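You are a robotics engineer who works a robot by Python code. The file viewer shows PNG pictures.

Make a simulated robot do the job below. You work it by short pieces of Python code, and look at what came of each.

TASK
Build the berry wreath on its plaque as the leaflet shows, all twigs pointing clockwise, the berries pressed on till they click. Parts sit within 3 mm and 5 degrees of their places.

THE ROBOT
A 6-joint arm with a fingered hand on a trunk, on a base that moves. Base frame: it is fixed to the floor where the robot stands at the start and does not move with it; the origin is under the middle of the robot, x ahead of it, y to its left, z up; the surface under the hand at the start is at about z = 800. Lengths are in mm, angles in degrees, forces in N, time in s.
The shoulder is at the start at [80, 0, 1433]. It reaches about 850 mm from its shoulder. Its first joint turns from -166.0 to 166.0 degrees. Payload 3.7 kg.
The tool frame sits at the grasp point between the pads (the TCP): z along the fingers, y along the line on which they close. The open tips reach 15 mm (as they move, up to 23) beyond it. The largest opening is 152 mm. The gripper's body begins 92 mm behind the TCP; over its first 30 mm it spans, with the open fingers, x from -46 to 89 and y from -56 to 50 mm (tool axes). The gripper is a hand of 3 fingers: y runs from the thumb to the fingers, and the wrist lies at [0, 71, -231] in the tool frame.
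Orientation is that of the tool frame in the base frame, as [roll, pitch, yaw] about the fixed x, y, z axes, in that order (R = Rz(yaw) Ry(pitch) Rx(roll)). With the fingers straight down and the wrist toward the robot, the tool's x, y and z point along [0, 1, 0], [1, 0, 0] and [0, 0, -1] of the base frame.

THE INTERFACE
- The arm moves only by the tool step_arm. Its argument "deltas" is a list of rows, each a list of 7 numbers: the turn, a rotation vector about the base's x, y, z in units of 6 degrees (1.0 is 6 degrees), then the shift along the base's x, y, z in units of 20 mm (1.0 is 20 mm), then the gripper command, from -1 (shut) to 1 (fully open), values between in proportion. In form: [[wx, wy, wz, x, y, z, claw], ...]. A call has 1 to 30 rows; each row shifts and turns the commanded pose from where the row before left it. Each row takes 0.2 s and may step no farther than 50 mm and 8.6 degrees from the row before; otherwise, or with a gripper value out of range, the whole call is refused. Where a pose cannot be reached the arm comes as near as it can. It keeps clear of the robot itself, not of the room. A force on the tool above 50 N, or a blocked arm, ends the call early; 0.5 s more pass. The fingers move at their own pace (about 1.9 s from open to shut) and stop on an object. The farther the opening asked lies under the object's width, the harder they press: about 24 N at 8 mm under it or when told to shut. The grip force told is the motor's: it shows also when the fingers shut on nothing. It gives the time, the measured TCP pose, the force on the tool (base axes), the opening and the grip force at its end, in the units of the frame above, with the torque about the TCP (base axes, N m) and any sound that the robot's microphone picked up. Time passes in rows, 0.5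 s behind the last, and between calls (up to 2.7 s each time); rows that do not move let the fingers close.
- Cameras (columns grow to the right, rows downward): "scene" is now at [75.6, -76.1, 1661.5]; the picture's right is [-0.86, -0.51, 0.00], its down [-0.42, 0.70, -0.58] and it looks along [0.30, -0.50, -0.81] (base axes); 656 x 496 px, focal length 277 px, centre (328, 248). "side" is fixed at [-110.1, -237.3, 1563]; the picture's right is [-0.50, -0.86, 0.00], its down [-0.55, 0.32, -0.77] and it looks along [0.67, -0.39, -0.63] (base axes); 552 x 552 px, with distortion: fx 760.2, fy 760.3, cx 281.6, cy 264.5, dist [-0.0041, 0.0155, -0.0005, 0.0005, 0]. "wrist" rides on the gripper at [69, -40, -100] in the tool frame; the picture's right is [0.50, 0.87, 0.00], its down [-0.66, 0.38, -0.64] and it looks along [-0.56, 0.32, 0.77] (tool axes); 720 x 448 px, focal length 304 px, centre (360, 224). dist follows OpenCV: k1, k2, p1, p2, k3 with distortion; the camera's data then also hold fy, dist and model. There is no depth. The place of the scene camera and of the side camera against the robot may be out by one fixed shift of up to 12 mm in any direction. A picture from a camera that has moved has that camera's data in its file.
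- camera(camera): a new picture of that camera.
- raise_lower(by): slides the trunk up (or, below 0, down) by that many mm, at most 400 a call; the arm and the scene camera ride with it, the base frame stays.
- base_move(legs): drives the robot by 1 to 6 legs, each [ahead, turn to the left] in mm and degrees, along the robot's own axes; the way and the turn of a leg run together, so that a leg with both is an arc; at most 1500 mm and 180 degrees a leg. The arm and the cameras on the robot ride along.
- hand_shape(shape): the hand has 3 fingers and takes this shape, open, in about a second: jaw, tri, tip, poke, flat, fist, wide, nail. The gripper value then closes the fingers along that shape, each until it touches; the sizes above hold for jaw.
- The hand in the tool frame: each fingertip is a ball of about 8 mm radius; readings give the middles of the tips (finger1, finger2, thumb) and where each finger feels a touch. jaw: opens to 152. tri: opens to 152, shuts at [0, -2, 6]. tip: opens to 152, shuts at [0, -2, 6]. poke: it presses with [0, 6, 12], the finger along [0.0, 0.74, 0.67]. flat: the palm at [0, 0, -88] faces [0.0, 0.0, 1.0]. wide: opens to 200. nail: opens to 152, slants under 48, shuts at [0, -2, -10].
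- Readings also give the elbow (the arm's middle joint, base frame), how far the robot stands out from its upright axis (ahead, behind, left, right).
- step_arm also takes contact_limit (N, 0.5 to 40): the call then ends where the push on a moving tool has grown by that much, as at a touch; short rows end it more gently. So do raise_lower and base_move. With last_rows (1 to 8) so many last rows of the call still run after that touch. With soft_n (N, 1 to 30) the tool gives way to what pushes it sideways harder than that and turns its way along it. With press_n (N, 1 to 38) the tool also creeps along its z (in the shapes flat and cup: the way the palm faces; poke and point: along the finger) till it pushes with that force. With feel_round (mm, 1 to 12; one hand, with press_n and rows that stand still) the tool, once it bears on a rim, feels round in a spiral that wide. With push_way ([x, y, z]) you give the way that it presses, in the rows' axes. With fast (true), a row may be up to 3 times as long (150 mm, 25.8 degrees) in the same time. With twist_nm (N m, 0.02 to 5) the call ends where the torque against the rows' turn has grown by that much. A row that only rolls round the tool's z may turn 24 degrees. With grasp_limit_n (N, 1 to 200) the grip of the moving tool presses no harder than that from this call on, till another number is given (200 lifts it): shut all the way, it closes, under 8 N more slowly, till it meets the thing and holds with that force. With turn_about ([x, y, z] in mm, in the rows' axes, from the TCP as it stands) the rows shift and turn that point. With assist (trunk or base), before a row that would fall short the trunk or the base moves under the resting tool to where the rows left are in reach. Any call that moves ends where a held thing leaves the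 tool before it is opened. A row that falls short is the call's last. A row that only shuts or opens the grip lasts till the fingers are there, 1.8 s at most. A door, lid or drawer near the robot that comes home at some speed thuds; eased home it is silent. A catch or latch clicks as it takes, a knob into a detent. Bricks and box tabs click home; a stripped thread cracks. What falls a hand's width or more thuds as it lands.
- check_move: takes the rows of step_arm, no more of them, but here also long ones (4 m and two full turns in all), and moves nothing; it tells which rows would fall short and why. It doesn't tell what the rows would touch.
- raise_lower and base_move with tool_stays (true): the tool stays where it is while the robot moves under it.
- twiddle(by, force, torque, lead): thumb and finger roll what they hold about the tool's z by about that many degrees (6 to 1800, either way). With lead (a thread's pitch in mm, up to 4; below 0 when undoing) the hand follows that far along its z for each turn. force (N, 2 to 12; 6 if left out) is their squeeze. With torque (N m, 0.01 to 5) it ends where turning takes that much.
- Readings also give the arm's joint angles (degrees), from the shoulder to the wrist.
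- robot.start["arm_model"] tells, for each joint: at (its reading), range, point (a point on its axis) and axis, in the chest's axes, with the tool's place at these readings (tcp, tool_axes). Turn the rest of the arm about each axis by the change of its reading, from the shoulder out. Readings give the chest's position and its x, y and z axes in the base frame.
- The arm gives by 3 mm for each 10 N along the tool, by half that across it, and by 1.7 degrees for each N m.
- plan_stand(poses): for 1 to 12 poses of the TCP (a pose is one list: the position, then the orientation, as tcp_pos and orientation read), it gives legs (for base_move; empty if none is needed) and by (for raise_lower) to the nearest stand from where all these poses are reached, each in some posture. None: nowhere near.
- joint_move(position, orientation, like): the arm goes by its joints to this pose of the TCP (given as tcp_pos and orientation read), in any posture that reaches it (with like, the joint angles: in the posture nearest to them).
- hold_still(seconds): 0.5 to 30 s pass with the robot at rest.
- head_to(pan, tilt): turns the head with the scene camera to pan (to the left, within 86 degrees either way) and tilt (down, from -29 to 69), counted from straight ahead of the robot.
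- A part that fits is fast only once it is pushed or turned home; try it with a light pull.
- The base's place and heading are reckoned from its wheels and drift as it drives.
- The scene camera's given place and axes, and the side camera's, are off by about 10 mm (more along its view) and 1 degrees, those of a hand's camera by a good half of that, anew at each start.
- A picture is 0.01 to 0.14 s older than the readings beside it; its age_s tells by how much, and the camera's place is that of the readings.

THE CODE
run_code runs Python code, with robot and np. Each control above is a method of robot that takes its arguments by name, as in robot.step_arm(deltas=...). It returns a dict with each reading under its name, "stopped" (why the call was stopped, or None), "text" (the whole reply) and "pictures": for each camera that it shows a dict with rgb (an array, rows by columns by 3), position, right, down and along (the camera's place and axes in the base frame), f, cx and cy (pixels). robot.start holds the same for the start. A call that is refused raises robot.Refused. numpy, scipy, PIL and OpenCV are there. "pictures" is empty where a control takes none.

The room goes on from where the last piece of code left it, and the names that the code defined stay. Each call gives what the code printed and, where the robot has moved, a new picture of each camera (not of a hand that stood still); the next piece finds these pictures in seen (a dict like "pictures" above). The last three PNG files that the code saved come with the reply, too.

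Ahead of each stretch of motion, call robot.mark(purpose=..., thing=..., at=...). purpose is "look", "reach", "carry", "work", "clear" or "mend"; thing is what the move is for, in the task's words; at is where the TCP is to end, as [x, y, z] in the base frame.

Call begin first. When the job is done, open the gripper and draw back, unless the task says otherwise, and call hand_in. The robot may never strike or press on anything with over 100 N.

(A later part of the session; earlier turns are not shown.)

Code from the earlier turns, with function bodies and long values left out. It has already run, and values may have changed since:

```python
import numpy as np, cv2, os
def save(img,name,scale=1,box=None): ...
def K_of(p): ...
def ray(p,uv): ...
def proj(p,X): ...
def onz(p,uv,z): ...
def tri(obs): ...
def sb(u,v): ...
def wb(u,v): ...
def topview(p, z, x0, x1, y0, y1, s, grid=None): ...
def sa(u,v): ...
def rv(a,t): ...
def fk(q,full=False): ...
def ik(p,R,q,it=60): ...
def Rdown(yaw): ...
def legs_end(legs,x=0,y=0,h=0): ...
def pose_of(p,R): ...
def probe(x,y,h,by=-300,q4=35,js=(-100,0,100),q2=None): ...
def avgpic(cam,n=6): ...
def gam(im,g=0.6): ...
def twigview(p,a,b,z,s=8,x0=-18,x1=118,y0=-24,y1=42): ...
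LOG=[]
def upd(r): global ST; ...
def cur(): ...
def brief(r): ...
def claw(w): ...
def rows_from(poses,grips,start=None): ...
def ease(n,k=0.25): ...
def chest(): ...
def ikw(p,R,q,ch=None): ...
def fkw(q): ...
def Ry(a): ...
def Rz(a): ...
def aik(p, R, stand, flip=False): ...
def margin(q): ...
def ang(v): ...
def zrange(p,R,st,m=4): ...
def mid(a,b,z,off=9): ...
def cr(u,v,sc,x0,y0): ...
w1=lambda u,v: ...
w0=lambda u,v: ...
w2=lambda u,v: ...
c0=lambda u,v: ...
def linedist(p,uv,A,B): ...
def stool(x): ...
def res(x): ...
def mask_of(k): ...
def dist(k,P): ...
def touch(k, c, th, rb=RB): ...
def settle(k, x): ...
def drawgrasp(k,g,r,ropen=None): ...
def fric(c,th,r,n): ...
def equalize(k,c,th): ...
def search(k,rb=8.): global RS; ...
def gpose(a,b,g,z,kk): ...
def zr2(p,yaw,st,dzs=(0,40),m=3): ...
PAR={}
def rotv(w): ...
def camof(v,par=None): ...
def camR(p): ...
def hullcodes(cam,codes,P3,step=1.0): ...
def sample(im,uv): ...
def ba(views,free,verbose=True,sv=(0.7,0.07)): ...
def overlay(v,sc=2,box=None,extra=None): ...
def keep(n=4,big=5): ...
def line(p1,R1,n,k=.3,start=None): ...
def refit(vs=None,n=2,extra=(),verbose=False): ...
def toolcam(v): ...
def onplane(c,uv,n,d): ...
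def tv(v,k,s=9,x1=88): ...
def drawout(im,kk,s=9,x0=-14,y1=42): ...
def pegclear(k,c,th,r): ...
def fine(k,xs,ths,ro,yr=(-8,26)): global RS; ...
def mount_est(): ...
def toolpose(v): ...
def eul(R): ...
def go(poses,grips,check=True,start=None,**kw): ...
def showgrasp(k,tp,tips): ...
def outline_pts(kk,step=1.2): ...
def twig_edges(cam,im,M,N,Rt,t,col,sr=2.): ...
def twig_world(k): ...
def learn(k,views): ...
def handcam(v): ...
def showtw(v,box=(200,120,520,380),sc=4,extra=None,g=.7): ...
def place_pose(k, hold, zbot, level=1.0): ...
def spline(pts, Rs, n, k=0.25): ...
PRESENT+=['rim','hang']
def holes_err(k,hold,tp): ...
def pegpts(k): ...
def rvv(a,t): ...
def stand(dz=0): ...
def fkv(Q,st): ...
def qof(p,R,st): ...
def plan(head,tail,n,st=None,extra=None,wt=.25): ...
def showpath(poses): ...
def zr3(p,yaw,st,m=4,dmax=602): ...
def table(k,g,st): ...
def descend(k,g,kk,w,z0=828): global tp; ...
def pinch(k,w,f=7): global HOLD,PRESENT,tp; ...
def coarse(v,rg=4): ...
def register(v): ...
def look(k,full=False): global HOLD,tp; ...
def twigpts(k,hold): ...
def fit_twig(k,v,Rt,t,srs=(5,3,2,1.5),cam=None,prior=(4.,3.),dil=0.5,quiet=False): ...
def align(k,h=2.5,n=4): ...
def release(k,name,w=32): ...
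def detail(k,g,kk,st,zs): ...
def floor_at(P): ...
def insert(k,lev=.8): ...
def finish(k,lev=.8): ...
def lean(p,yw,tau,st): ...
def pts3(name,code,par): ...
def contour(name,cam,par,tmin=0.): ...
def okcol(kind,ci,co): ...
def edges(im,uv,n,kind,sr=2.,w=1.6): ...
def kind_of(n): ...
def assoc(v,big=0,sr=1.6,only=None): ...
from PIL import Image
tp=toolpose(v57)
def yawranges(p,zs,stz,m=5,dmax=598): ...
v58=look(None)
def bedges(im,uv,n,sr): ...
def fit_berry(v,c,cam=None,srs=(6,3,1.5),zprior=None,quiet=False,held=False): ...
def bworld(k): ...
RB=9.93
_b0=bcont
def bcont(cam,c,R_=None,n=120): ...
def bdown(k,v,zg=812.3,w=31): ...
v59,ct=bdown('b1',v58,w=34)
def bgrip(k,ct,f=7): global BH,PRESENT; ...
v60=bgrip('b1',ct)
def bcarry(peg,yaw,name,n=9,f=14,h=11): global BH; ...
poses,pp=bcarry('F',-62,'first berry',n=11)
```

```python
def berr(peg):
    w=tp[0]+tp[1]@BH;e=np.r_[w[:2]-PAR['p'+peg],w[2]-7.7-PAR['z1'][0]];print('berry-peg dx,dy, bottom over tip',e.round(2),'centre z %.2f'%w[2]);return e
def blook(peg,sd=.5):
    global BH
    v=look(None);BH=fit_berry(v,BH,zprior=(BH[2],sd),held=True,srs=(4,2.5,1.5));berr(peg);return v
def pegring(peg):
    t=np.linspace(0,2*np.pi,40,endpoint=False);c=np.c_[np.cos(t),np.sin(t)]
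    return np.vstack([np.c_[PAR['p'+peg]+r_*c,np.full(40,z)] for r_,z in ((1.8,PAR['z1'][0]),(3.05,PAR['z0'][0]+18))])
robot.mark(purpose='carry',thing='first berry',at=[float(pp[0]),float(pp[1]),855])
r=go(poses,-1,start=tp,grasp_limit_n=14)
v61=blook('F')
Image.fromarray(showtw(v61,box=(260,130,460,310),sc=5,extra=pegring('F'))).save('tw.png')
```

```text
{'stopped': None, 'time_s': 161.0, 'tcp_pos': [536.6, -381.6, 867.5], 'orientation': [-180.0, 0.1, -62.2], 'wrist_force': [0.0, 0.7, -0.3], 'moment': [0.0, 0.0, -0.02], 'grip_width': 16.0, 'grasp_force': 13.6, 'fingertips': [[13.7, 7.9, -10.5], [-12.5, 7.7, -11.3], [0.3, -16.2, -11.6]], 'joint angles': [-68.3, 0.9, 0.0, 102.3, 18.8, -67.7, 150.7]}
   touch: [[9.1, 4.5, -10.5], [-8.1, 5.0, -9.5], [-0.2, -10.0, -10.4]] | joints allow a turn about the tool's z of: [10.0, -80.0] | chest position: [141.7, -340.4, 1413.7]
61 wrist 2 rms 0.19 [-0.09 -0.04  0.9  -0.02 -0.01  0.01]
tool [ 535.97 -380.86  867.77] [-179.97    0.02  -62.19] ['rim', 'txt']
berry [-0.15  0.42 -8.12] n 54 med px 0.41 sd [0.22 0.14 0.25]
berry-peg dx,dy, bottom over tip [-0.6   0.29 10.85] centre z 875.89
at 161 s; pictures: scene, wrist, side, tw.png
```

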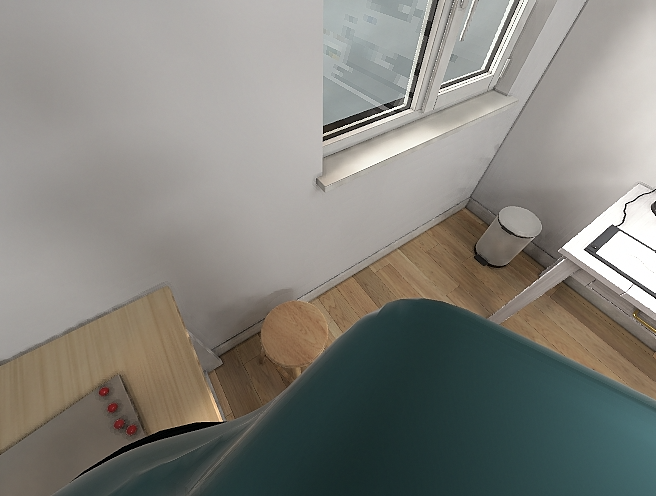

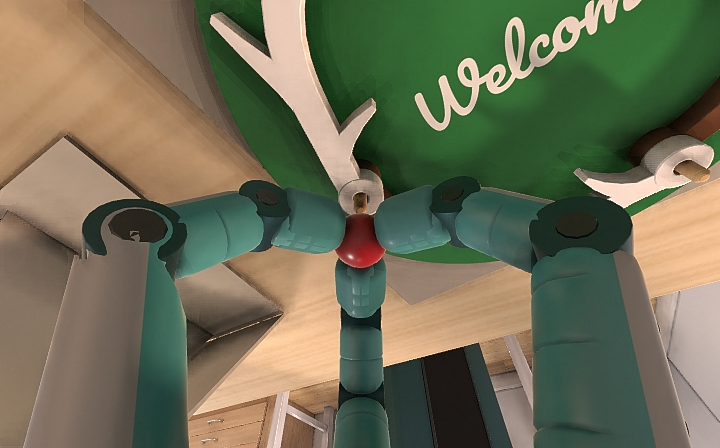

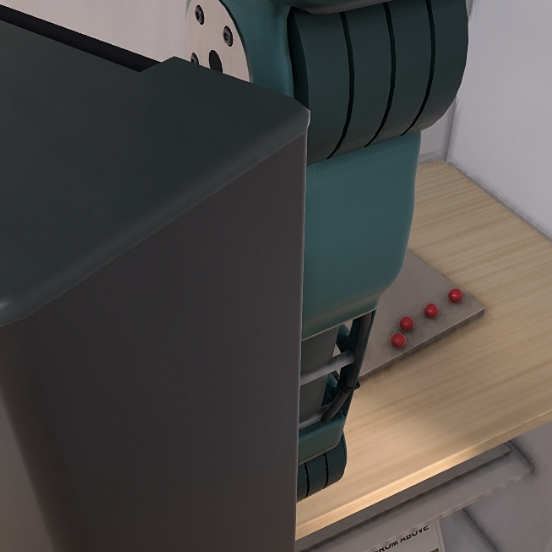

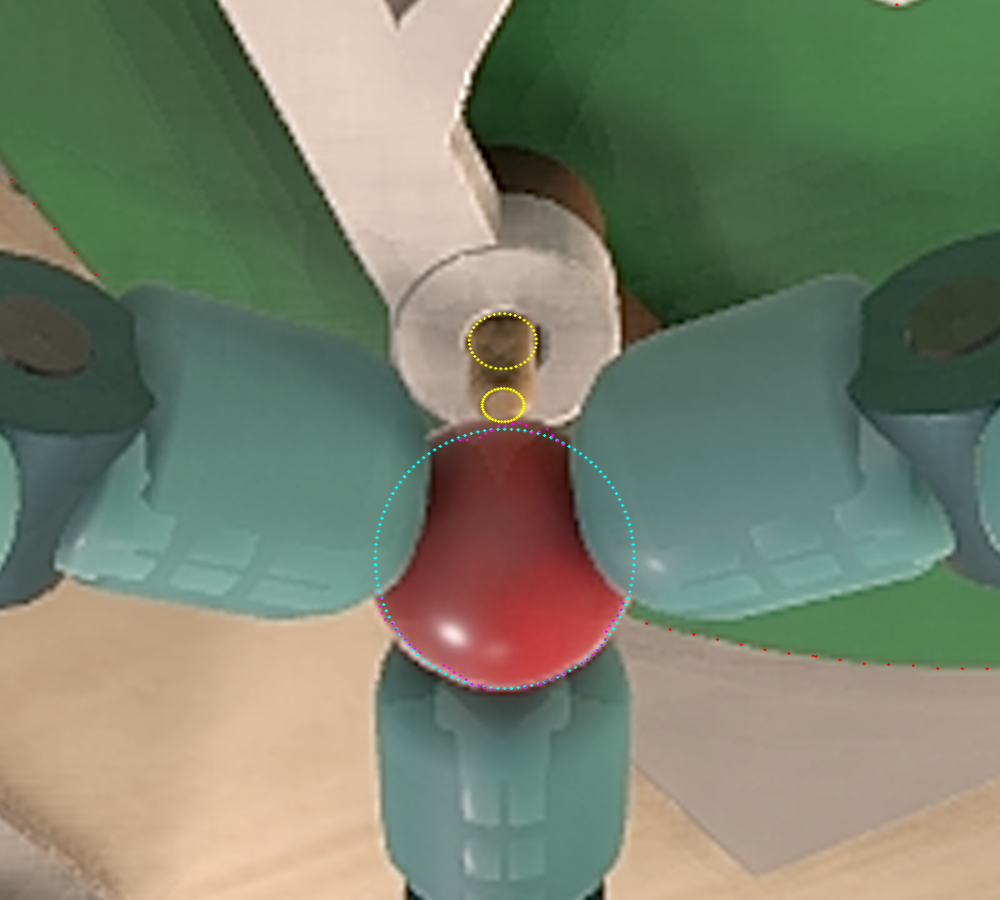

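```python
def blower(peg,lim=3,deep=9.4):
    e=berr(peg);p=tp[0]-np.r_[e[:2],0];hs=[h for h in (e[2]-3,4,1.5,-.5,-2.5,-4.5,-6.5,-8,-deep) if h<e[2]-1]
    r=go([(p+[0,0,h-e[2]],tp[1]) for h in hs],-1,start=tp,contact_limit=lim)
    return blook(peg)
v62=blower('F')
Image.fromarray(showtw(v62,box=(260,130,460,310),sc=5,extra=pegring('F'))).save('tw.png')
```

```text
berry-peg dx,dy, bottom over tip [-0.6   0.29 10.85] centre z 875.89
{'stopped': None, 'time_s': 163.3, 'tcp_pos': [536.1, -381.6, 848.6], 'orientation': [-180.0, 0.1, -62.2], 'wrist_force': [-0.2, -0.1, 0.9], 'moment': [0.02, -0.01, 0.01], 'grip_width': 15.9, 'grasp_force': 14.2, 'fingertips': [[13.7, 7.9, -10.5], [-12.8, 6.2, -10.6], [0.3, -16.2, -11.6]], 'joint angles': [-68.3, 0.8, 0.0, 98.2, 19.5, -63.7, 149.2]}
   touch: [[8.8, 5.3, -9.4], [-7.6, 4.7, -9.6], [-0.9, -10.5, -9.9]] | joints allow a turn about the tool's z of: [10.0, -90.0] | chest position: [141.4, -340.3, 1413.8] | heard: snap
62 wrist 2 rms 0.19 [ 0.25  0.45 -0.15  0.03 -0.04  0.02]
tool [ 536.37 -380.9   848.32] [-179.96   -0.05  -62.19] ['rim', 'txt']
berry [ 0.8  -0.01 -9.  ] n 48 med px 0.21 sd [0.21 0.13 0.23]
berry-peg dx,dy, bottom over tip [ 0.61 -0.38 -7.71] centre z 857.33
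at 163 s; pictures: scene, wrist, side, tw.png
```

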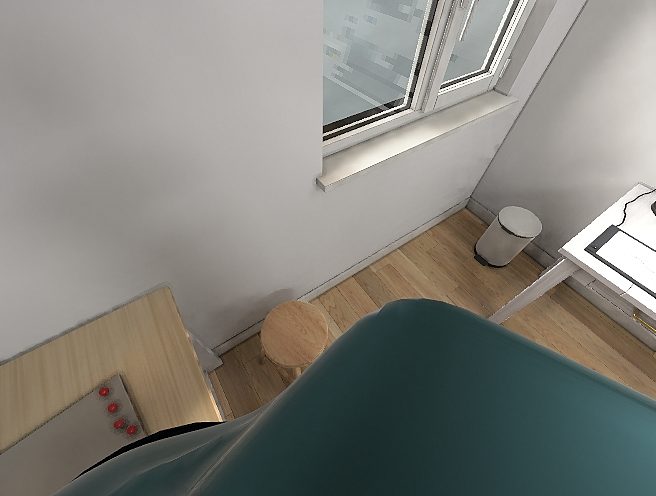

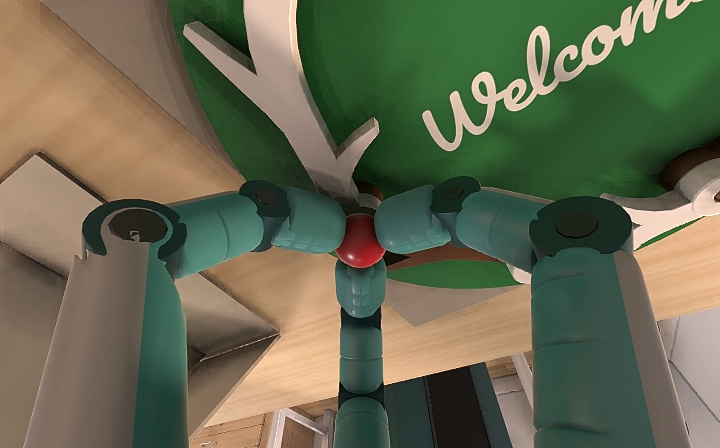

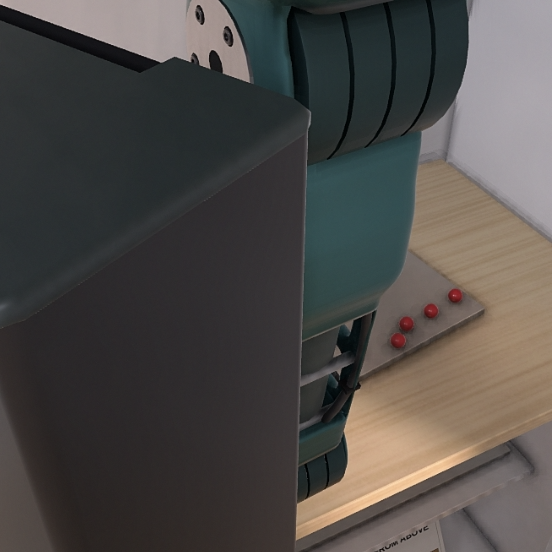

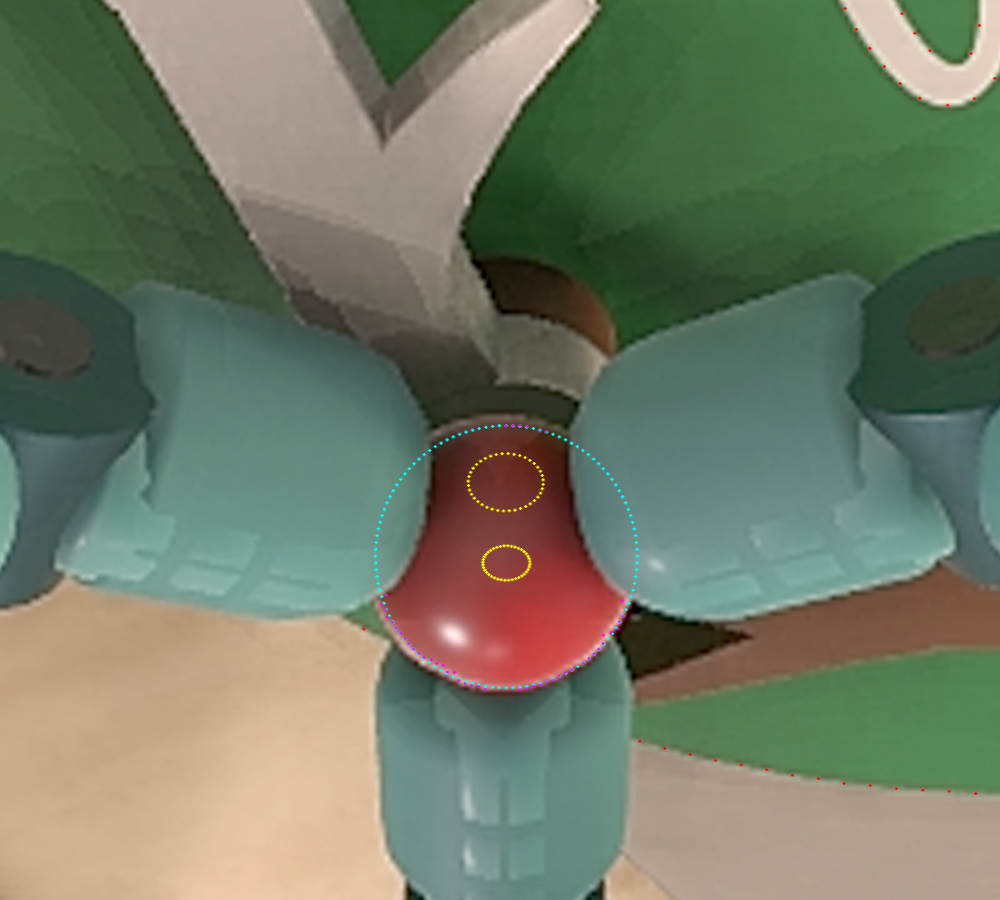

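```python
print(LOG[-1]['text'])
robot.mark(purpose='work',thing='first berry',at=[float(tp[0][0]),float(tp[0][1]),847])
r=upd(robot.step_arm(deltas=[[0,0,0,0,0,0,-1]]*4,press_n=7));brief(r)
v63=blook('F')
```

```text
time_s: 163.3
tcp_pos: [536.1, -381.6, 848.6]
orientation: [-180.0, 0.1, -62.2]
wrist_force: [-0.2, -0.1, 0.9]
moment: [0.02, -0.01, 0.01]
grip_width: 15.9
grasp_force: 14.2
shape: nail
fingertips: [[13.7, 7.9, -10.5], [-12.8, 6.2, -10.6], [0.3, -16.2, -11.6]]
touch: [[8.8, 5.3, -9.4], [-7.6, 4.7, -9.6], [-0.9, -10.5, -9.9]]
joint angles: [-68.3, 0.8, 0.0, 98.2, 19.5, -63.7, 149.2]
elbow: [209.6, -413.3, 1071.5]
joints allow a turn about the tool's z of: [10.0, -90.0]
trunk travel left (down, up): [-774.0, 66.0]
robot x, y, heading: [144.1, -342.8, -68.1]
stands out: [276.0, 268.0, 426.0, 304.0]
chest position: [141.4, -340.3, 1413.8]
chest axes: [[0.3719, -0.9283, 0.0001], [0.9283, 0.3719, 0.0002], [-0.0002, 0.0001, 1.0]]
head pan, tilt: [-59.0, 54.4]
heard: snap
{'stopped': None, 'time_s': 164.6, 'tcp_pos': [537.0, -379.6, 845.2], 'orientation': [-179.7, -0.3, -62.2], 'wrist_force': [-1.4, -1.1, 7.2], 'moment': [0.03, -0.01, 0.0], 'grip_width': 16.9, 'grasp_force': 14.0, 'fingertips': [[13.7, 7.9, -10.5], [-12.7, 8.1, -11.1], [0.2, -14.9, -10.8]], 'joint angles': [-68.3, 0.6, 0.0, 97.9, 19.6, -63.0, 148.9]}
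   mean force: [-1.2, 0.12, 5.46] | touch: [[9.4, 4.6, -10.6], [-8.2, 4.6, -9.7], [-0.6, -9.7, -10.1]] | joints allow a turn about the tool's z of: [10.0, -90.0] | chest position: [139.7, -340.2, 1413.5]
63 wrist 2 rms 0.19 [ 0.72  0.69  0.52 -0.03  0.03  0.02]
tool [ 536.19 -380.89  846.81] [-179.62   -0.16  -62.21] ['rim', 'txt']
berry [ 0.58  0.17 -9.79] n 47 med px 0.29 sd [0.26 0.15 0.28]
berry-peg dx,dy, bottom over tip [ 0.11 -0.28 -8.44] centre z 856.60
at 165 s; pictures: scene, wrist, side
```

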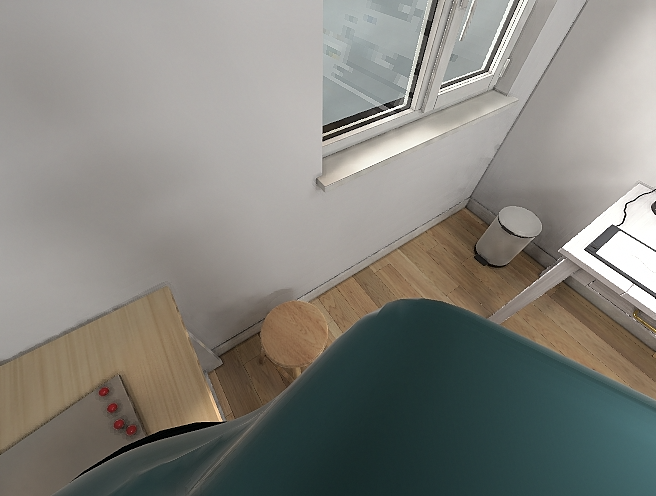

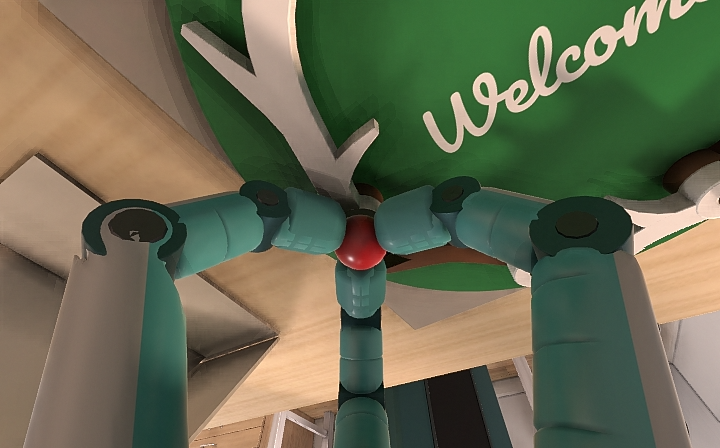

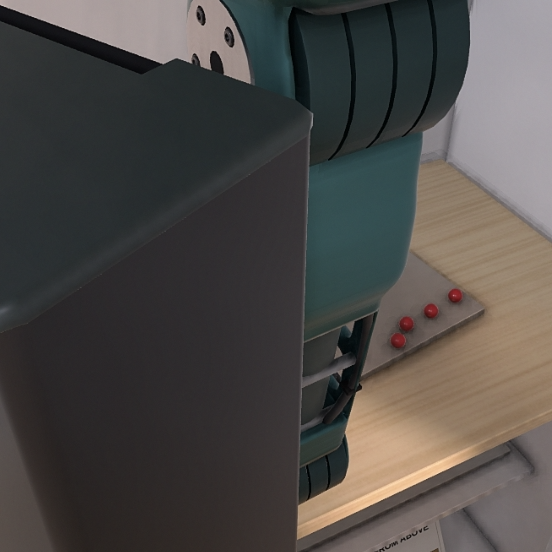

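```python
r=upd(robot.step_arm(deltas=[[0,0,0,0,0,d/20,-1] for d in (1.5,1.3,.7,0,0,0)]));brief(r)
v64=blook('F')
```

```text
{'stopped': None, 'time_s': 166.3, 'tcp_pos': [536.4, -380.7, 847.0], 'orientation': [-179.8, -0.2, -62.2], 'wrist_force': [-1.6, -1.6, 0.9], 'moment': [-0.03, -0.03, -0.03], 'grip_width': 16.3, 'grasp_force': 14.1, 'fingertips': [[14.2, 7.8, -11.9], [-12.7, 8.1, -11.1], [0.2, -14.9, -10.8]], 'joint angles': [-68.4, 0.7, 0.0, 98.2, 19.5, -63.4, 149.2]}
   mean force: [-1.26, -1.67, 0.78] | touch: [[9.7, 5.8, -10.1], [-8.2, 4.6, -9.9], [0.0, -9.6, -10.1]] | joints allow a turn about the tool's z of: [10.0, -90.0] | chest position: [140.3, -341.2, 1412.7]
64 wrist 2 rms 0.19 [ 0.17  0.01  0.06 -0.04 -0.04  0.02]
tool [ 536.19 -380.79  847.6 ] [-179.79   -0.04  -62.23] ['rim', 'txt']
berry [ 1.16 -0.06 -9.48] n 51 med px 0.24 sd [0.16 0.1  0.19]
berry-peg dx,dy, bottom over tip [ 0.63 -0.59 -7.96] centre z 857.08
at 166 s; pictures: scene, wrist, side
```

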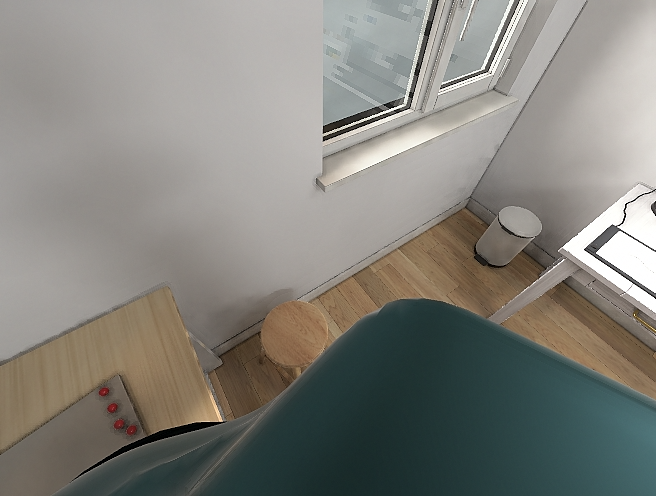

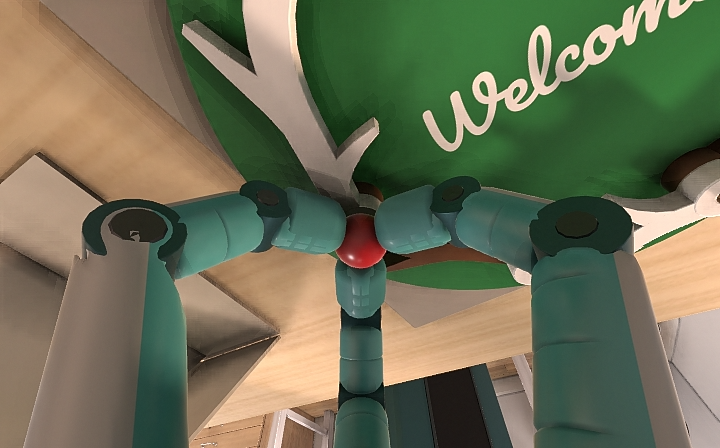

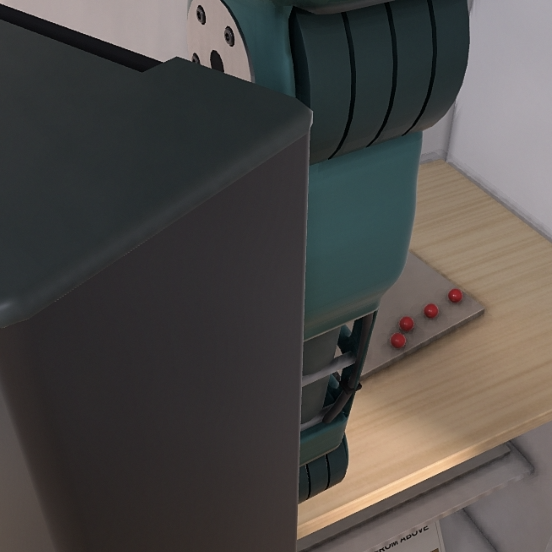

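```python
r=upd(robot.step_arm(deltas=[[0,0,0,-.3/20,-.4/20,.8/20,-1],[0,0,0,0,0,.6/20,-1]]+[[0,0,0,0,0,0,-1]]*3));brief(r)
v65=blook('F')
```

```text
{'stopped': None, 'time_s': 167.8, 'tcp_pos': [536.4, -380.8, 847.3], 'orientation': [180.0, 0.0, -62.1], 'wrist_force': [-0.9, -0.3, -2.2], 'moment': [-0.01, -0.01, 0.0], 'grip_width': 16.2, 'grasp_force': 13.9, 'fingertips': [[13.1, 7.6, -10.6], [-12.7, 8.1, -11.1], [0.2, -14.9, -10.8]], 'joint angles': [-68.3, 0.6, 0.0, 98.3, 19.5, -63.5, 149.2]}
   mean force: [-0.12, -0.75, -2.28] | touch: [[9.1, 4.5, -9.5], [-7.8, 5.3, -10.0], [-0.7, -9.8, -10.5]] | joints allow a turn about the tool's z of: [10.0, -90.0] | chest position: [140.9, -340.1, 1413.1]
65 wrist 2 rms 0.19 [ 0.22  0.02  0.04 -0.05 -0.03  0.02]
tool [ 536.16 -380.93  847.91] [-179.85   -0.04  -62.22] ['rim', 'txt']
berry [ 0.9  -0.02 -9.08] n 43 med px 0.22 sd [0.25 0.15 0.26]
berry-peg dx,dy, bottom over tip [ 0.45 -0.51 -8.05] centre z 856.99
at 168 s; pictures: scene, wrist, side
```

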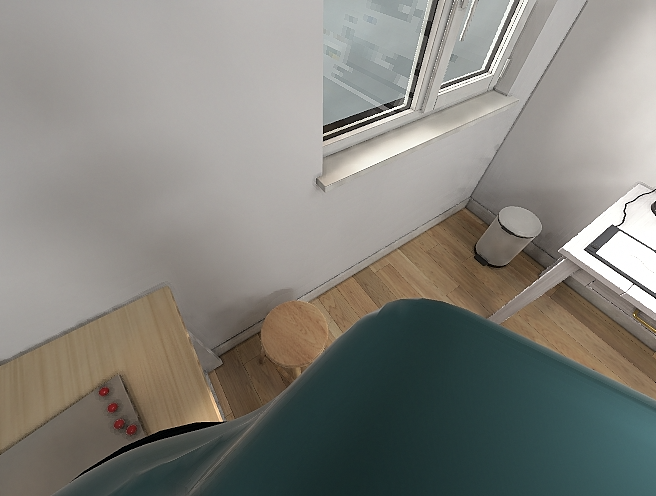

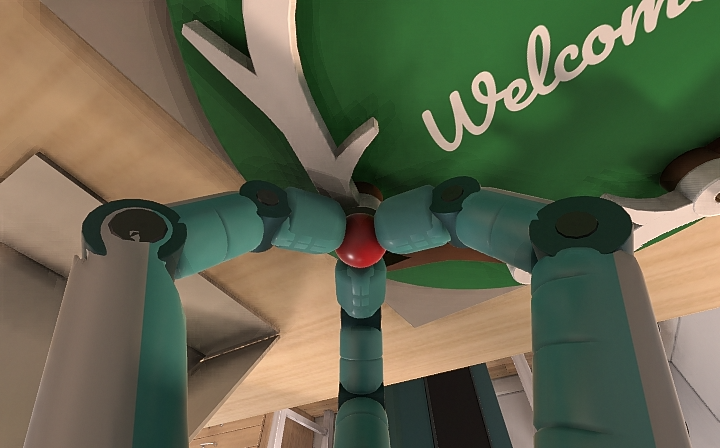

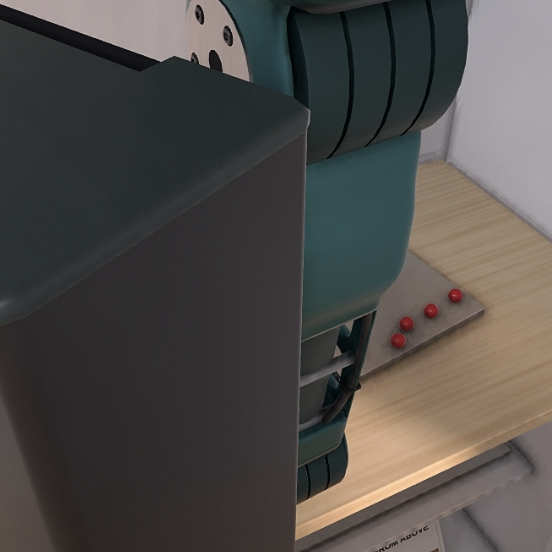

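```python
def bnext(peg,name0,k,name,yaw,z=832,n=10,w=33,trunk=0):
    global PRESENT
    PRESENT=[x for x in PRESENT if x!='p'+peg]
    pb=np.r_[PAR[k],z-trunk];Rb=Rdown(yaw)
    head=[(tp[0]+[0,0,z_],tp[1]) for z_ in (0,6,17,31)]
    tail=[(pb,Rb),(pb,Rb)] if trunk else [(pb+[0,0,z_],Rb) for z_ in (22,7,0)]
    poses,mt=plan(head,tail,n);assert mt<8.5
    if trunk: poses=poses[:-1]
    showpath(poses)
    assert robot.check_move(deltas=rows_from(poses,[claw(w)]*len(poses),tp))['text'].startswith('every row')
    robot.mark(purpose='clear',thing=name0,at=[float(tp[0][0]),float(tp[0][1]),880])
    r=upd(robot.step_arm(deltas=[[0,0,0,0,0,0,claw(w)]]));brief(r)
    v=look(None);c=fit_berry(v,np.r_[PAR['p'+peg],856.5],cam=camof(v));SEAT[peg]=c;print('seated',c-np.r_[PAR['p'+peg],0])
    robot.mark(purpose='reach',thing=name,at=[float(pb[0]),float(pb[1]),812])
    r=go(poses,claw(w),start=tp)
    if trunk: r=upd(robot.raise_lower(by=trunk));brief(r)
    return v,look(None)
SEAT={}
v66,v67=bnext('F','first berry','b2','second berry',-90,z=835,n=13,trunk=-68)
Image.fromarray(showtw(v66,box=(260,130,460,310),sc=5,extra=pegring('F'))).save('tw.png')
```

```text
rows 18 max turn 2.6 step 27.2 tilt nan length 346 q min [-68.21   0.53  98.42  18.62 -82.56 132.23] max [-17.22   8.84 109.28  30.25 -63.58 151.49] clear 13.1 ymax -341 xmax 620 elbow 1072
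    [ 536. -381.  854.] [-180.   -0.  -62.]
    [ 536. -381.  879.] [-180.   -0.  -62.]
    [ 530. -409.  892.] [179.   0. -65.]
    [ 520. -455.  896.] [179.   1. -69.]
    [ 508. -506.  898.] [178.   1. -74.]
    [ 495. -559.  899.] [178.   1. -79.]
    [ 481. -610.  900.] [178.   1. -84.]
    [ 468. -655.  902.] [179.   0. -88.]
    [ 459. -683.  903.] [-180.   -0.  -90.]
    [ 459. -683.  903.] [-180.   -0.  -90.]
{'stopped': None, 'time_s': 169.1, 'tcp_pos': [536.9, -379.9, 848.8], 'orientation': [-179.9, 0.0, -62.1], 'wrist_force': [0.3, 0.5, -0.5], 'moment': [0.0, 0.02, -0.01], 'grip_width': 31.6, 'grasp_force': 0.0, 'fingertips': [[20.9, 11.9, -9.7], [-21.0, 11.9, -10.2], [-0.1, -25.3, -10.6]], 'joint angles': [-68.3, 0.6, 0.0, 98.4, 19.5, -63.6, 149.2]}
   mean force: [0.07, -0.21, -0.62] | joints allow a turn about the tool's z of: [10.0, -90.0] | chest position: [140.7, -340.0, 1413.1]
66 wrist 2 rms 0.20 [-0.08  0.28  0.77  0.01 -0.04  0.01]
tool [ 536.26 -380.75  848.67] [-179.86   -0.11  -62.16] ['rim', 'txt']
berry [ 537.24 -382.09  857.86] n 72 med px 0.27 sd [0.17 0.1  0.2 ]
seated [  1.12  -0.88 857.86]
{'stopped': None, 'time_s': 173.0, 'tcp_pos': [459.1, -684.0, 902.8], 'orientation': [-179.6, -0.1, -89.9], 'wrist_force': [0.3, -0.5, 1.1], 'moment': [-0.02, 0.0, -0.02], 'grip_width': 31.6, 'grasp_force': 0.0, 'fingertips': [[20.9, 11.9, -9.7], [-21.0, 11.9, -10.2], [-0.1, -25.3, -10.6]], 'joint angles': [-17.1, 8.7, 0.0, 100.2, 30.6, -82.1, 131.9]}
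   joints allow a turn about the tool's z of: [30.0, -60.0] | chest position: [140.7, -340.1, 1413.1]
{'stopped': None, 'time_s': 174.4, 'tcp_pos': [460.4, -683.2, 835.2], 'orientation': [-179.8, -0.1, -89.7], 'wrist_force': [-0.2, 0.1, -0.3], 'moment': [0.02, 0.0, -0.02], 'grip_width': 31.6, 'grasp_force': 0.1, 'fingertips': [[20.9, 11.9, -9.7], [-21.0, 11.9, -10.2], [-0.1, -25.3, -10.6]], 'joint angles': [-17.2, 8.8, 0.0, 100.2, 30.5, -82.2, 131.9]}
   chest position: [141.1, -339.8, 1345.8]
67 wrist 3 rms 0.38 [ 1.34 -1.14  0.32  0.05 -0.08 -0.06]
tool [ 459.57 -683.46  835.44] [-179.79   -0.04  -89.83] ['b2', 'b3', 'rim']
at 174 s; pictures: scene, wrist, side, tw.png
```

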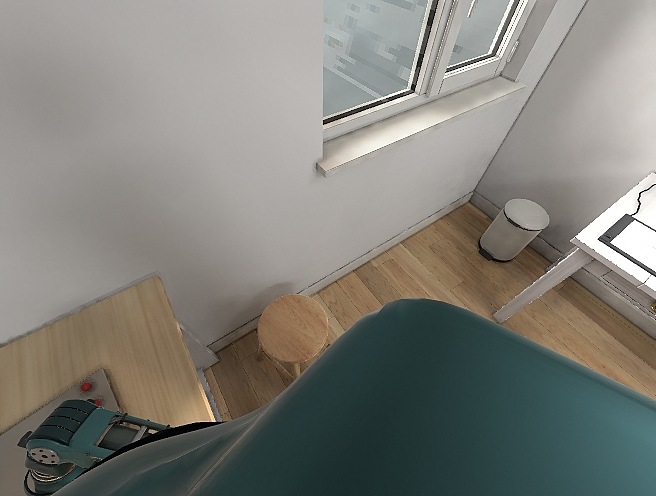

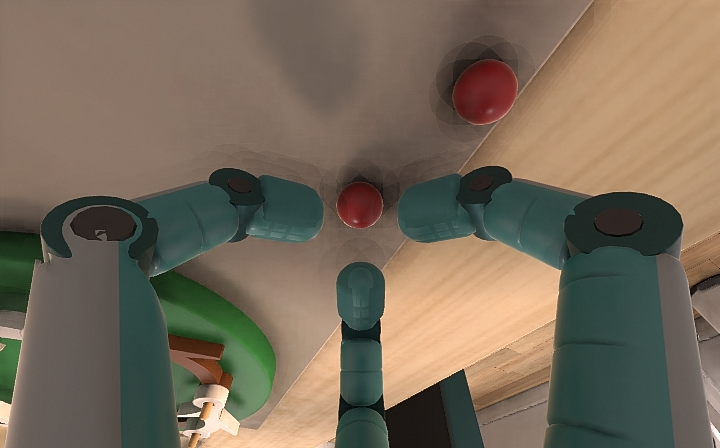

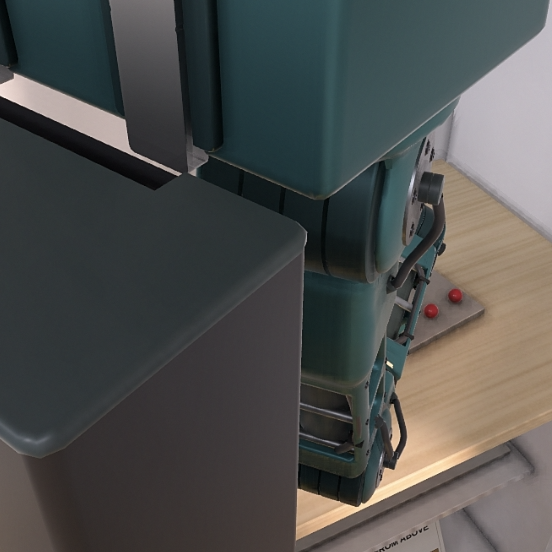

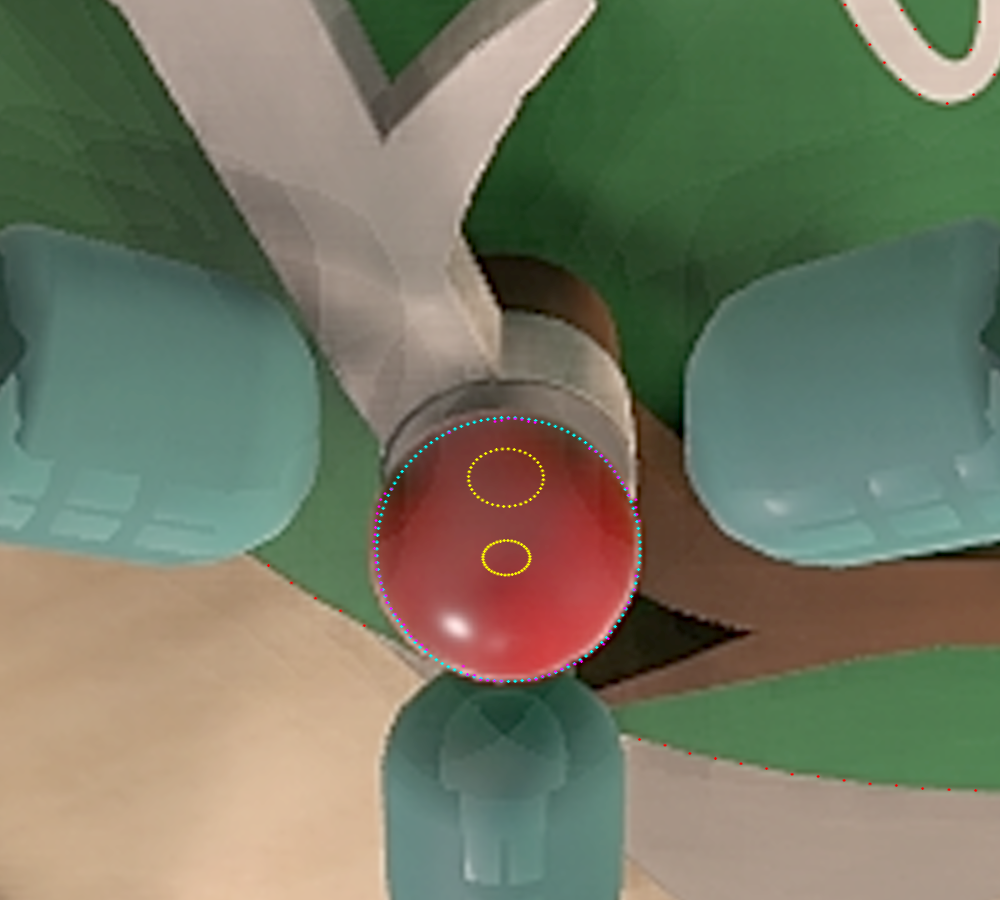

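```python
def bpick(k,v,zg=812.8,w=33):
    v1,ct=bdown(k,v,zg=zg,w=w)
    assert np.linalg.norm(ct[:2])<1.6 and -9.5<ct[2]<-5,ct
    return bgrip(k,ct)
v69=bpick('b2',v67)
Image.fromarray(showtw(v69,box=(260,150,460,330),sc=4)).save('tw.png')
poses,pp=bcarry('A',-65,'second berry',n=11);showpath(poses)
```

```text
berry [ 459.44 -682.92  819.68] n 94 med px 0.20 sd [0.03 0.05 0.05]
{'stopped': None, 'time_s': 175.7, 'tcp_pos': [459.9, -682.2, 810.8], 'orientation': [-179.8, 0.0, -89.7], 'wrist_force': [0.2, -0.1, 0.0], 'moment': [-0.01, -0.02, -0.02], 'grip_width': 31.6, 'grasp_force': 0.0, 'fingertips': [[20.9, 11.9, -9.7], [-21.0, 11.9, -10.2], [-0.1, -25.3, -10.6]], 'joint angles': [-17.3, 8.1, 0.0, 96.0, 30.9, -78.0, 129.5]}
   joints allow a turn about the tool's z of: [30.0, -60.0] | chest position: [141.2, -339.9, 1345.8]
68 wrist 2 rms 0.63 [-0.34 -0.4  -0.67  0.07 -0.04  0.04]
tool [ 459.22 -681.84  811.5 ] [-179.84    0.06  -89.84] ['b3', 'rim']
berry [ 0.97 -0.05 -7.9 ] n 75 med px 0.20 sd [0.15 0.08 0.19]
{'stopped': None, 'time_s': 177.2, 'tcp_pos': [460.0, -682.4, 811.1], 'orientation': [-179.8, 0.0, -89.7], 'wrist_force': [0.2, 0.3, 0.6], 'moment': [-0.02, 0.01, 0.03], 'grip_width': 16.8, 'grasp_force': 6.6, 'fingertips': [[15.0, 8.0, -10.8], [-14.2, 7.7, -11.0], [0.2, -15.9, -9.7]], 'joint angles': [-17.3, 8.1, 0.0, 96.0, 30.8, -78.0, 129.5]}
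   mean force: [-0.06, -0.13, -0.1] | touch: [[8.7, 4.8, -9.8], [-7.6, 6.2, -10.4], [-1.5, -10.3, -9.7]] | joints allow a turn about the tool's z of: [30.0, -60.0] | chest position: [141.1, -339.9, 1345.8]
69 wrist 2 rms 0.41 [-0.29 -0.45 -0.87  0.08 -0.05  0.03]
tool [ 459.48 -682.14  811.53] [-179.8     0.03  -89.86] ['b3', 'rim']
berry [-0.85  1.   -6.61] n 52 med px 0.39 sd [0.26 0.13 0.32]
rows 17 max turn 2.8 step 31.7 tilt nan length 372 q min [-62.19   8.08  94.42  19.63 -91.29 129.37] max [-17.12  18.69 109.42  30.98 -77.53 151.76] clear -2.6 ymax -382 xmax 709 elbow 1013
    [ 459. -682.  818.] [-180.    0.  -90.]
    [ 459. -682.  846.] [-180.    0.  -90.]
    [ 481. -655.  880.] [-180.    0.  -86.]
    [ 513. -609.  891.] [180.   1. -81.]
    [ 548. -556.  894.] [179.   1. -75.]
    [ 581. -503.  894.] [179.   1. -71.]
    [ 610. -455.  891.] [180.   1. -67.]
    [ 627. -425.  882.] [-180.   -0.  -65.]
    [ 627. -425.  869.] [-180.   -0.  -65.]
    [ 627. -425.  869.] [-180.   -0.  -65.]
at 177 s; pictures: scene, wrist, side, tw.png
```

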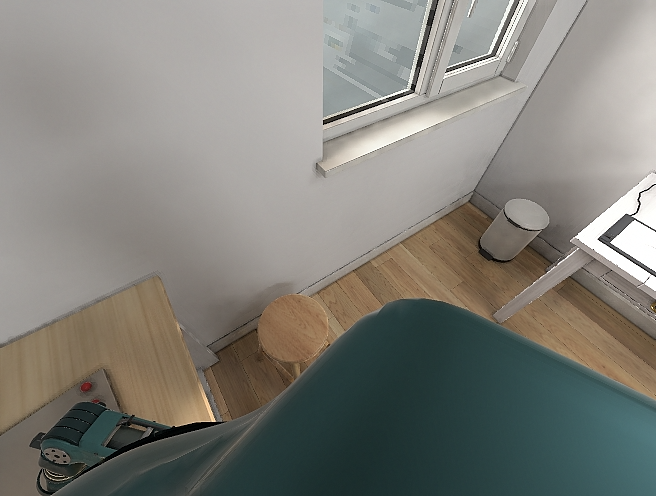

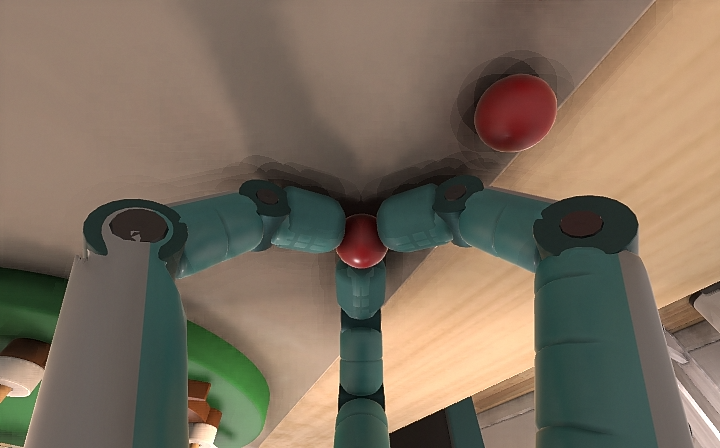

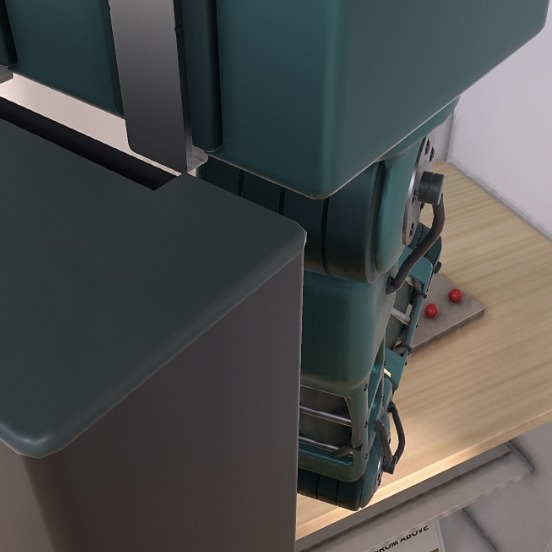

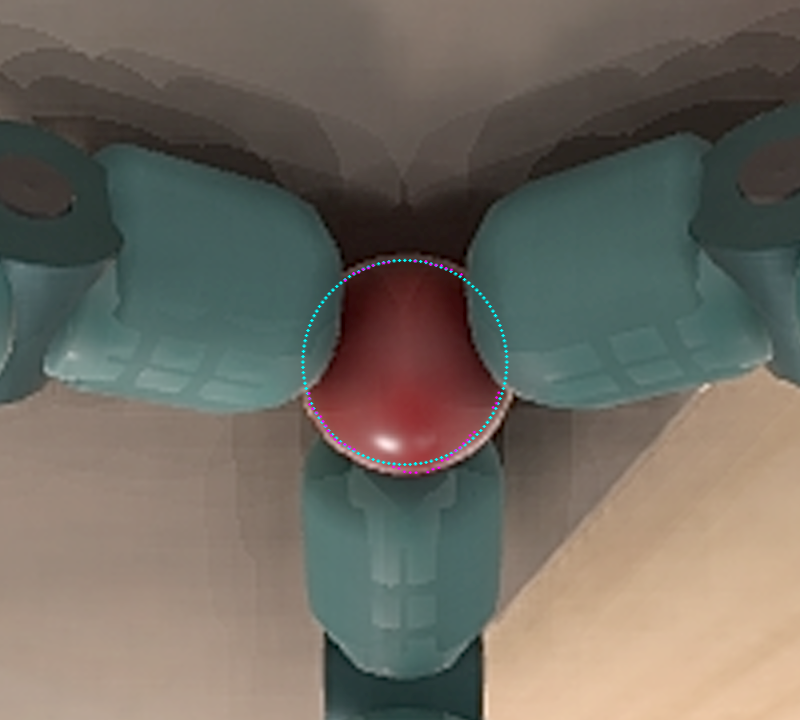

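```python
def bgrip(k,ct,f=7):
    global PRESENT,BH
    r=upd(robot.step_arm(deltas=[[0,0,0,0,0,0,-1]]*3,grasp_limit_n=f));brief(r)
    PRESENT=[n for n in PRESENT if n!=k]
    v=look(None);BH=fit_berry(v,ct,zprior=((tp[1].T@(bworld(k)-tp[0]))[2],.02),held=True);return v
def blook(peg,sd=.02):
    global BH
    v=look(None);BH=fit_berry(v,BH,zprior=(BH[2],sd),held=True,srs=(4,2.5,1.5));berr(peg);return v
BH=fit_berry(v69,BH,zprior=((tp[1].T@(bworld('b2')-tp[0]))[2],.02),held=True)
poses,pp=bcarry('A',-65,'second berry',n=11)
robot.mark(purpose='carry',thing='second berry',at=[float(pp[0]),float(pp[1]),848])
r=go(poses,-1,start=tp,grasp_limit_n=14)
v70=blook('A')
Image.fromarray(showtw(v70,box=(260,130,460,310),sc=5,extra=pegring('A'))).save('tw.png')
```

```text
berry [ 0.33  0.55 -8.17] n 41 med px 0.14 sd [0.04 0.05 0.02]
rows 17 max turn 2.8 step 31.8 tilt nan length 373 q min [-62.31   8.08  94.42  19.58 -91.23 129.37] max [-17.12  18.45 109.45  30.98 -77.28 151.78] clear -2.6 ymax -381 xmax 708 elbow 1013
{'stopped': None, 'time_s': 181.0, 'tcp_pos': [626.5, -424.3, 866.8], 'orientation': [179.6, -0.1, -64.9], 'wrist_force': [0.1, -0.4, 0.5], 'moment': [-0.01, 0.0, 0.02], 'grip_width': 16.1, 'grasp_force': 13.8, 'fingertips': [[15.0, 8.0, -10.8], [-12.8, 8.4, -10.9], [0.4, -15.3, -10.6]], 'joint angles': [-62.5, 18.2, 0.0, 94.0, 19.4, -77.6, 150.9]}
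   touch: [[8.8, 4.8, -10.7], [-8.3, 4.6, -10.1], [-0.2, -9.9, -10.7]] | joints allow a turn about the tool's z of: [20.0, -80.0] | chest position: [141.2, -339.9, 1345.8]
70 wrist 4 rms 0.58 [ 0.02  0.27 -0.2  -0.03  0.07 -0.05]
tool [ 626.4  -424.94  867.48] [179.45  -0.08 -64.9 ] ['pC', 'rim', 'hang', 'txt']
berry [ 0.23  1.12 -8.18] n 62 med px 0.30 sd [0.06 0.03 0.02]
berry-peg dx,dy, bottom over tip [-0.55 -0.74 10.63] centre z 875.67
at 181 s; pictures: scene, wrist, side, tw.png
```

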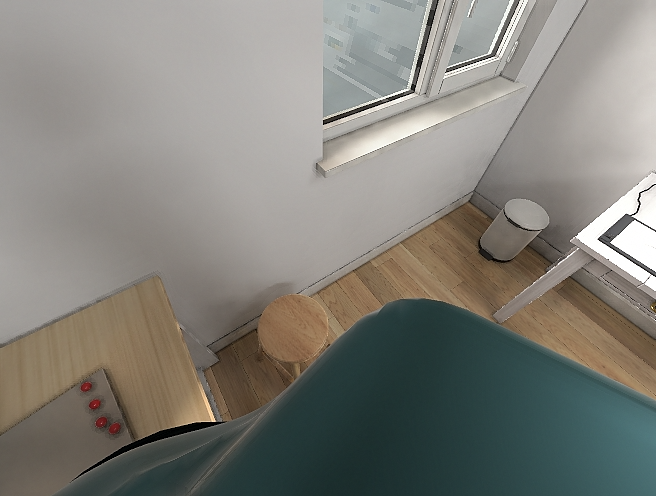

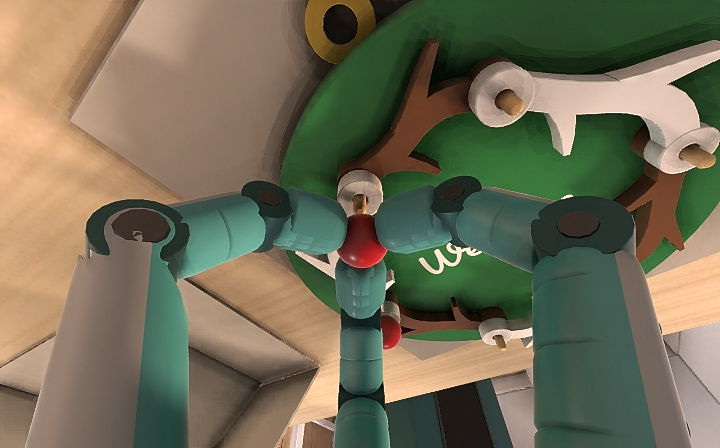

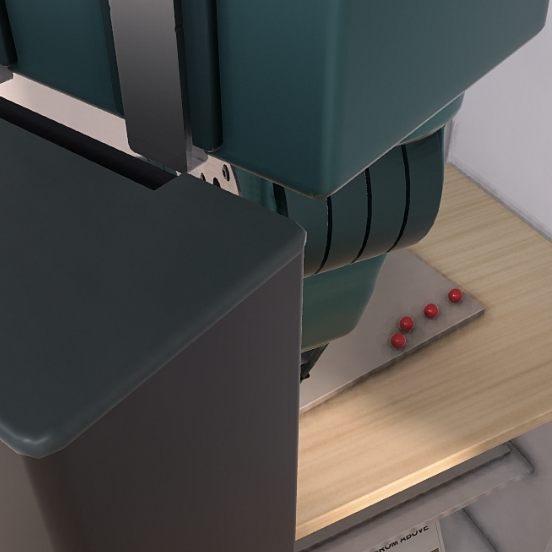

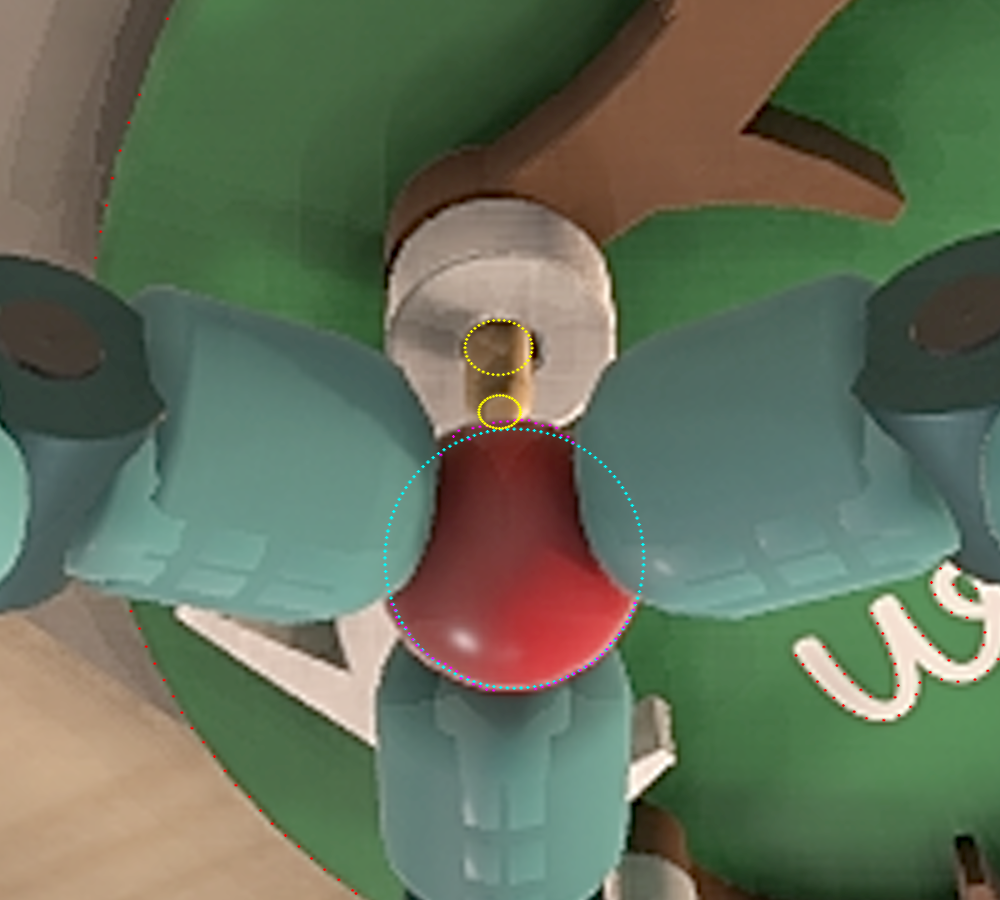

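```python
v71=blower('A')
Image.fromarray(showtw(v71,box=(260,130,460,310),sc=4,extra=pegring('A'))).save('tw.png')
```

```text
berry-peg dx,dy, bottom over tip [-0.55 -0.74 10.63] centre z 875.67
{'stopped': None, 'time_s': 183.3, 'tcp_pos': [627.1, -423.7, 847.8], 'orientation': [179.7, -0.1, -64.9], 'wrist_force': [-1.2, -1.1, 0.5], 'moment': [0.02, 0.0, -0.01], 'grip_width': 15.5, 'grasp_force': 13.8, 'fingertips': [[15.0, 8.0, -10.8], [-12.8, 8.4, -10.9], [0.4, -15.3, -10.6]], 'joint angles': [-62.6, 17.5, 0.0, 90.7, 19.7, -73.7, 149.7]}
   touch: [[8.8, 4.7, -9.2], [-8.7, 5.2, -10.2], [0.5, -9.3, -10.5]] | joints allow a turn about the tool's z of: [20.0, -90.0] | chest position: [141.0, -340.0, 1345.8] | heard: snap
71 wrist 4 rms 0.70 [ 0.18 -0.73 -1.09  0.01  0.18  0.01]
tool [ 626.79 -424.21  847.9 ] [179.47   0.02 -64.86] ['pB', 'rim', 'hang', 'txt']
berry [ 0.42  1.06 -8.18] n 63 med px 0.27 sd [0.04 0.04 0.02]
berry-peg dx,dy, bottom over tip [-0.02 -0.16 -8.95] centre z 856.10
at 183 s; pictures: scene, wrist, side, tw.png
```

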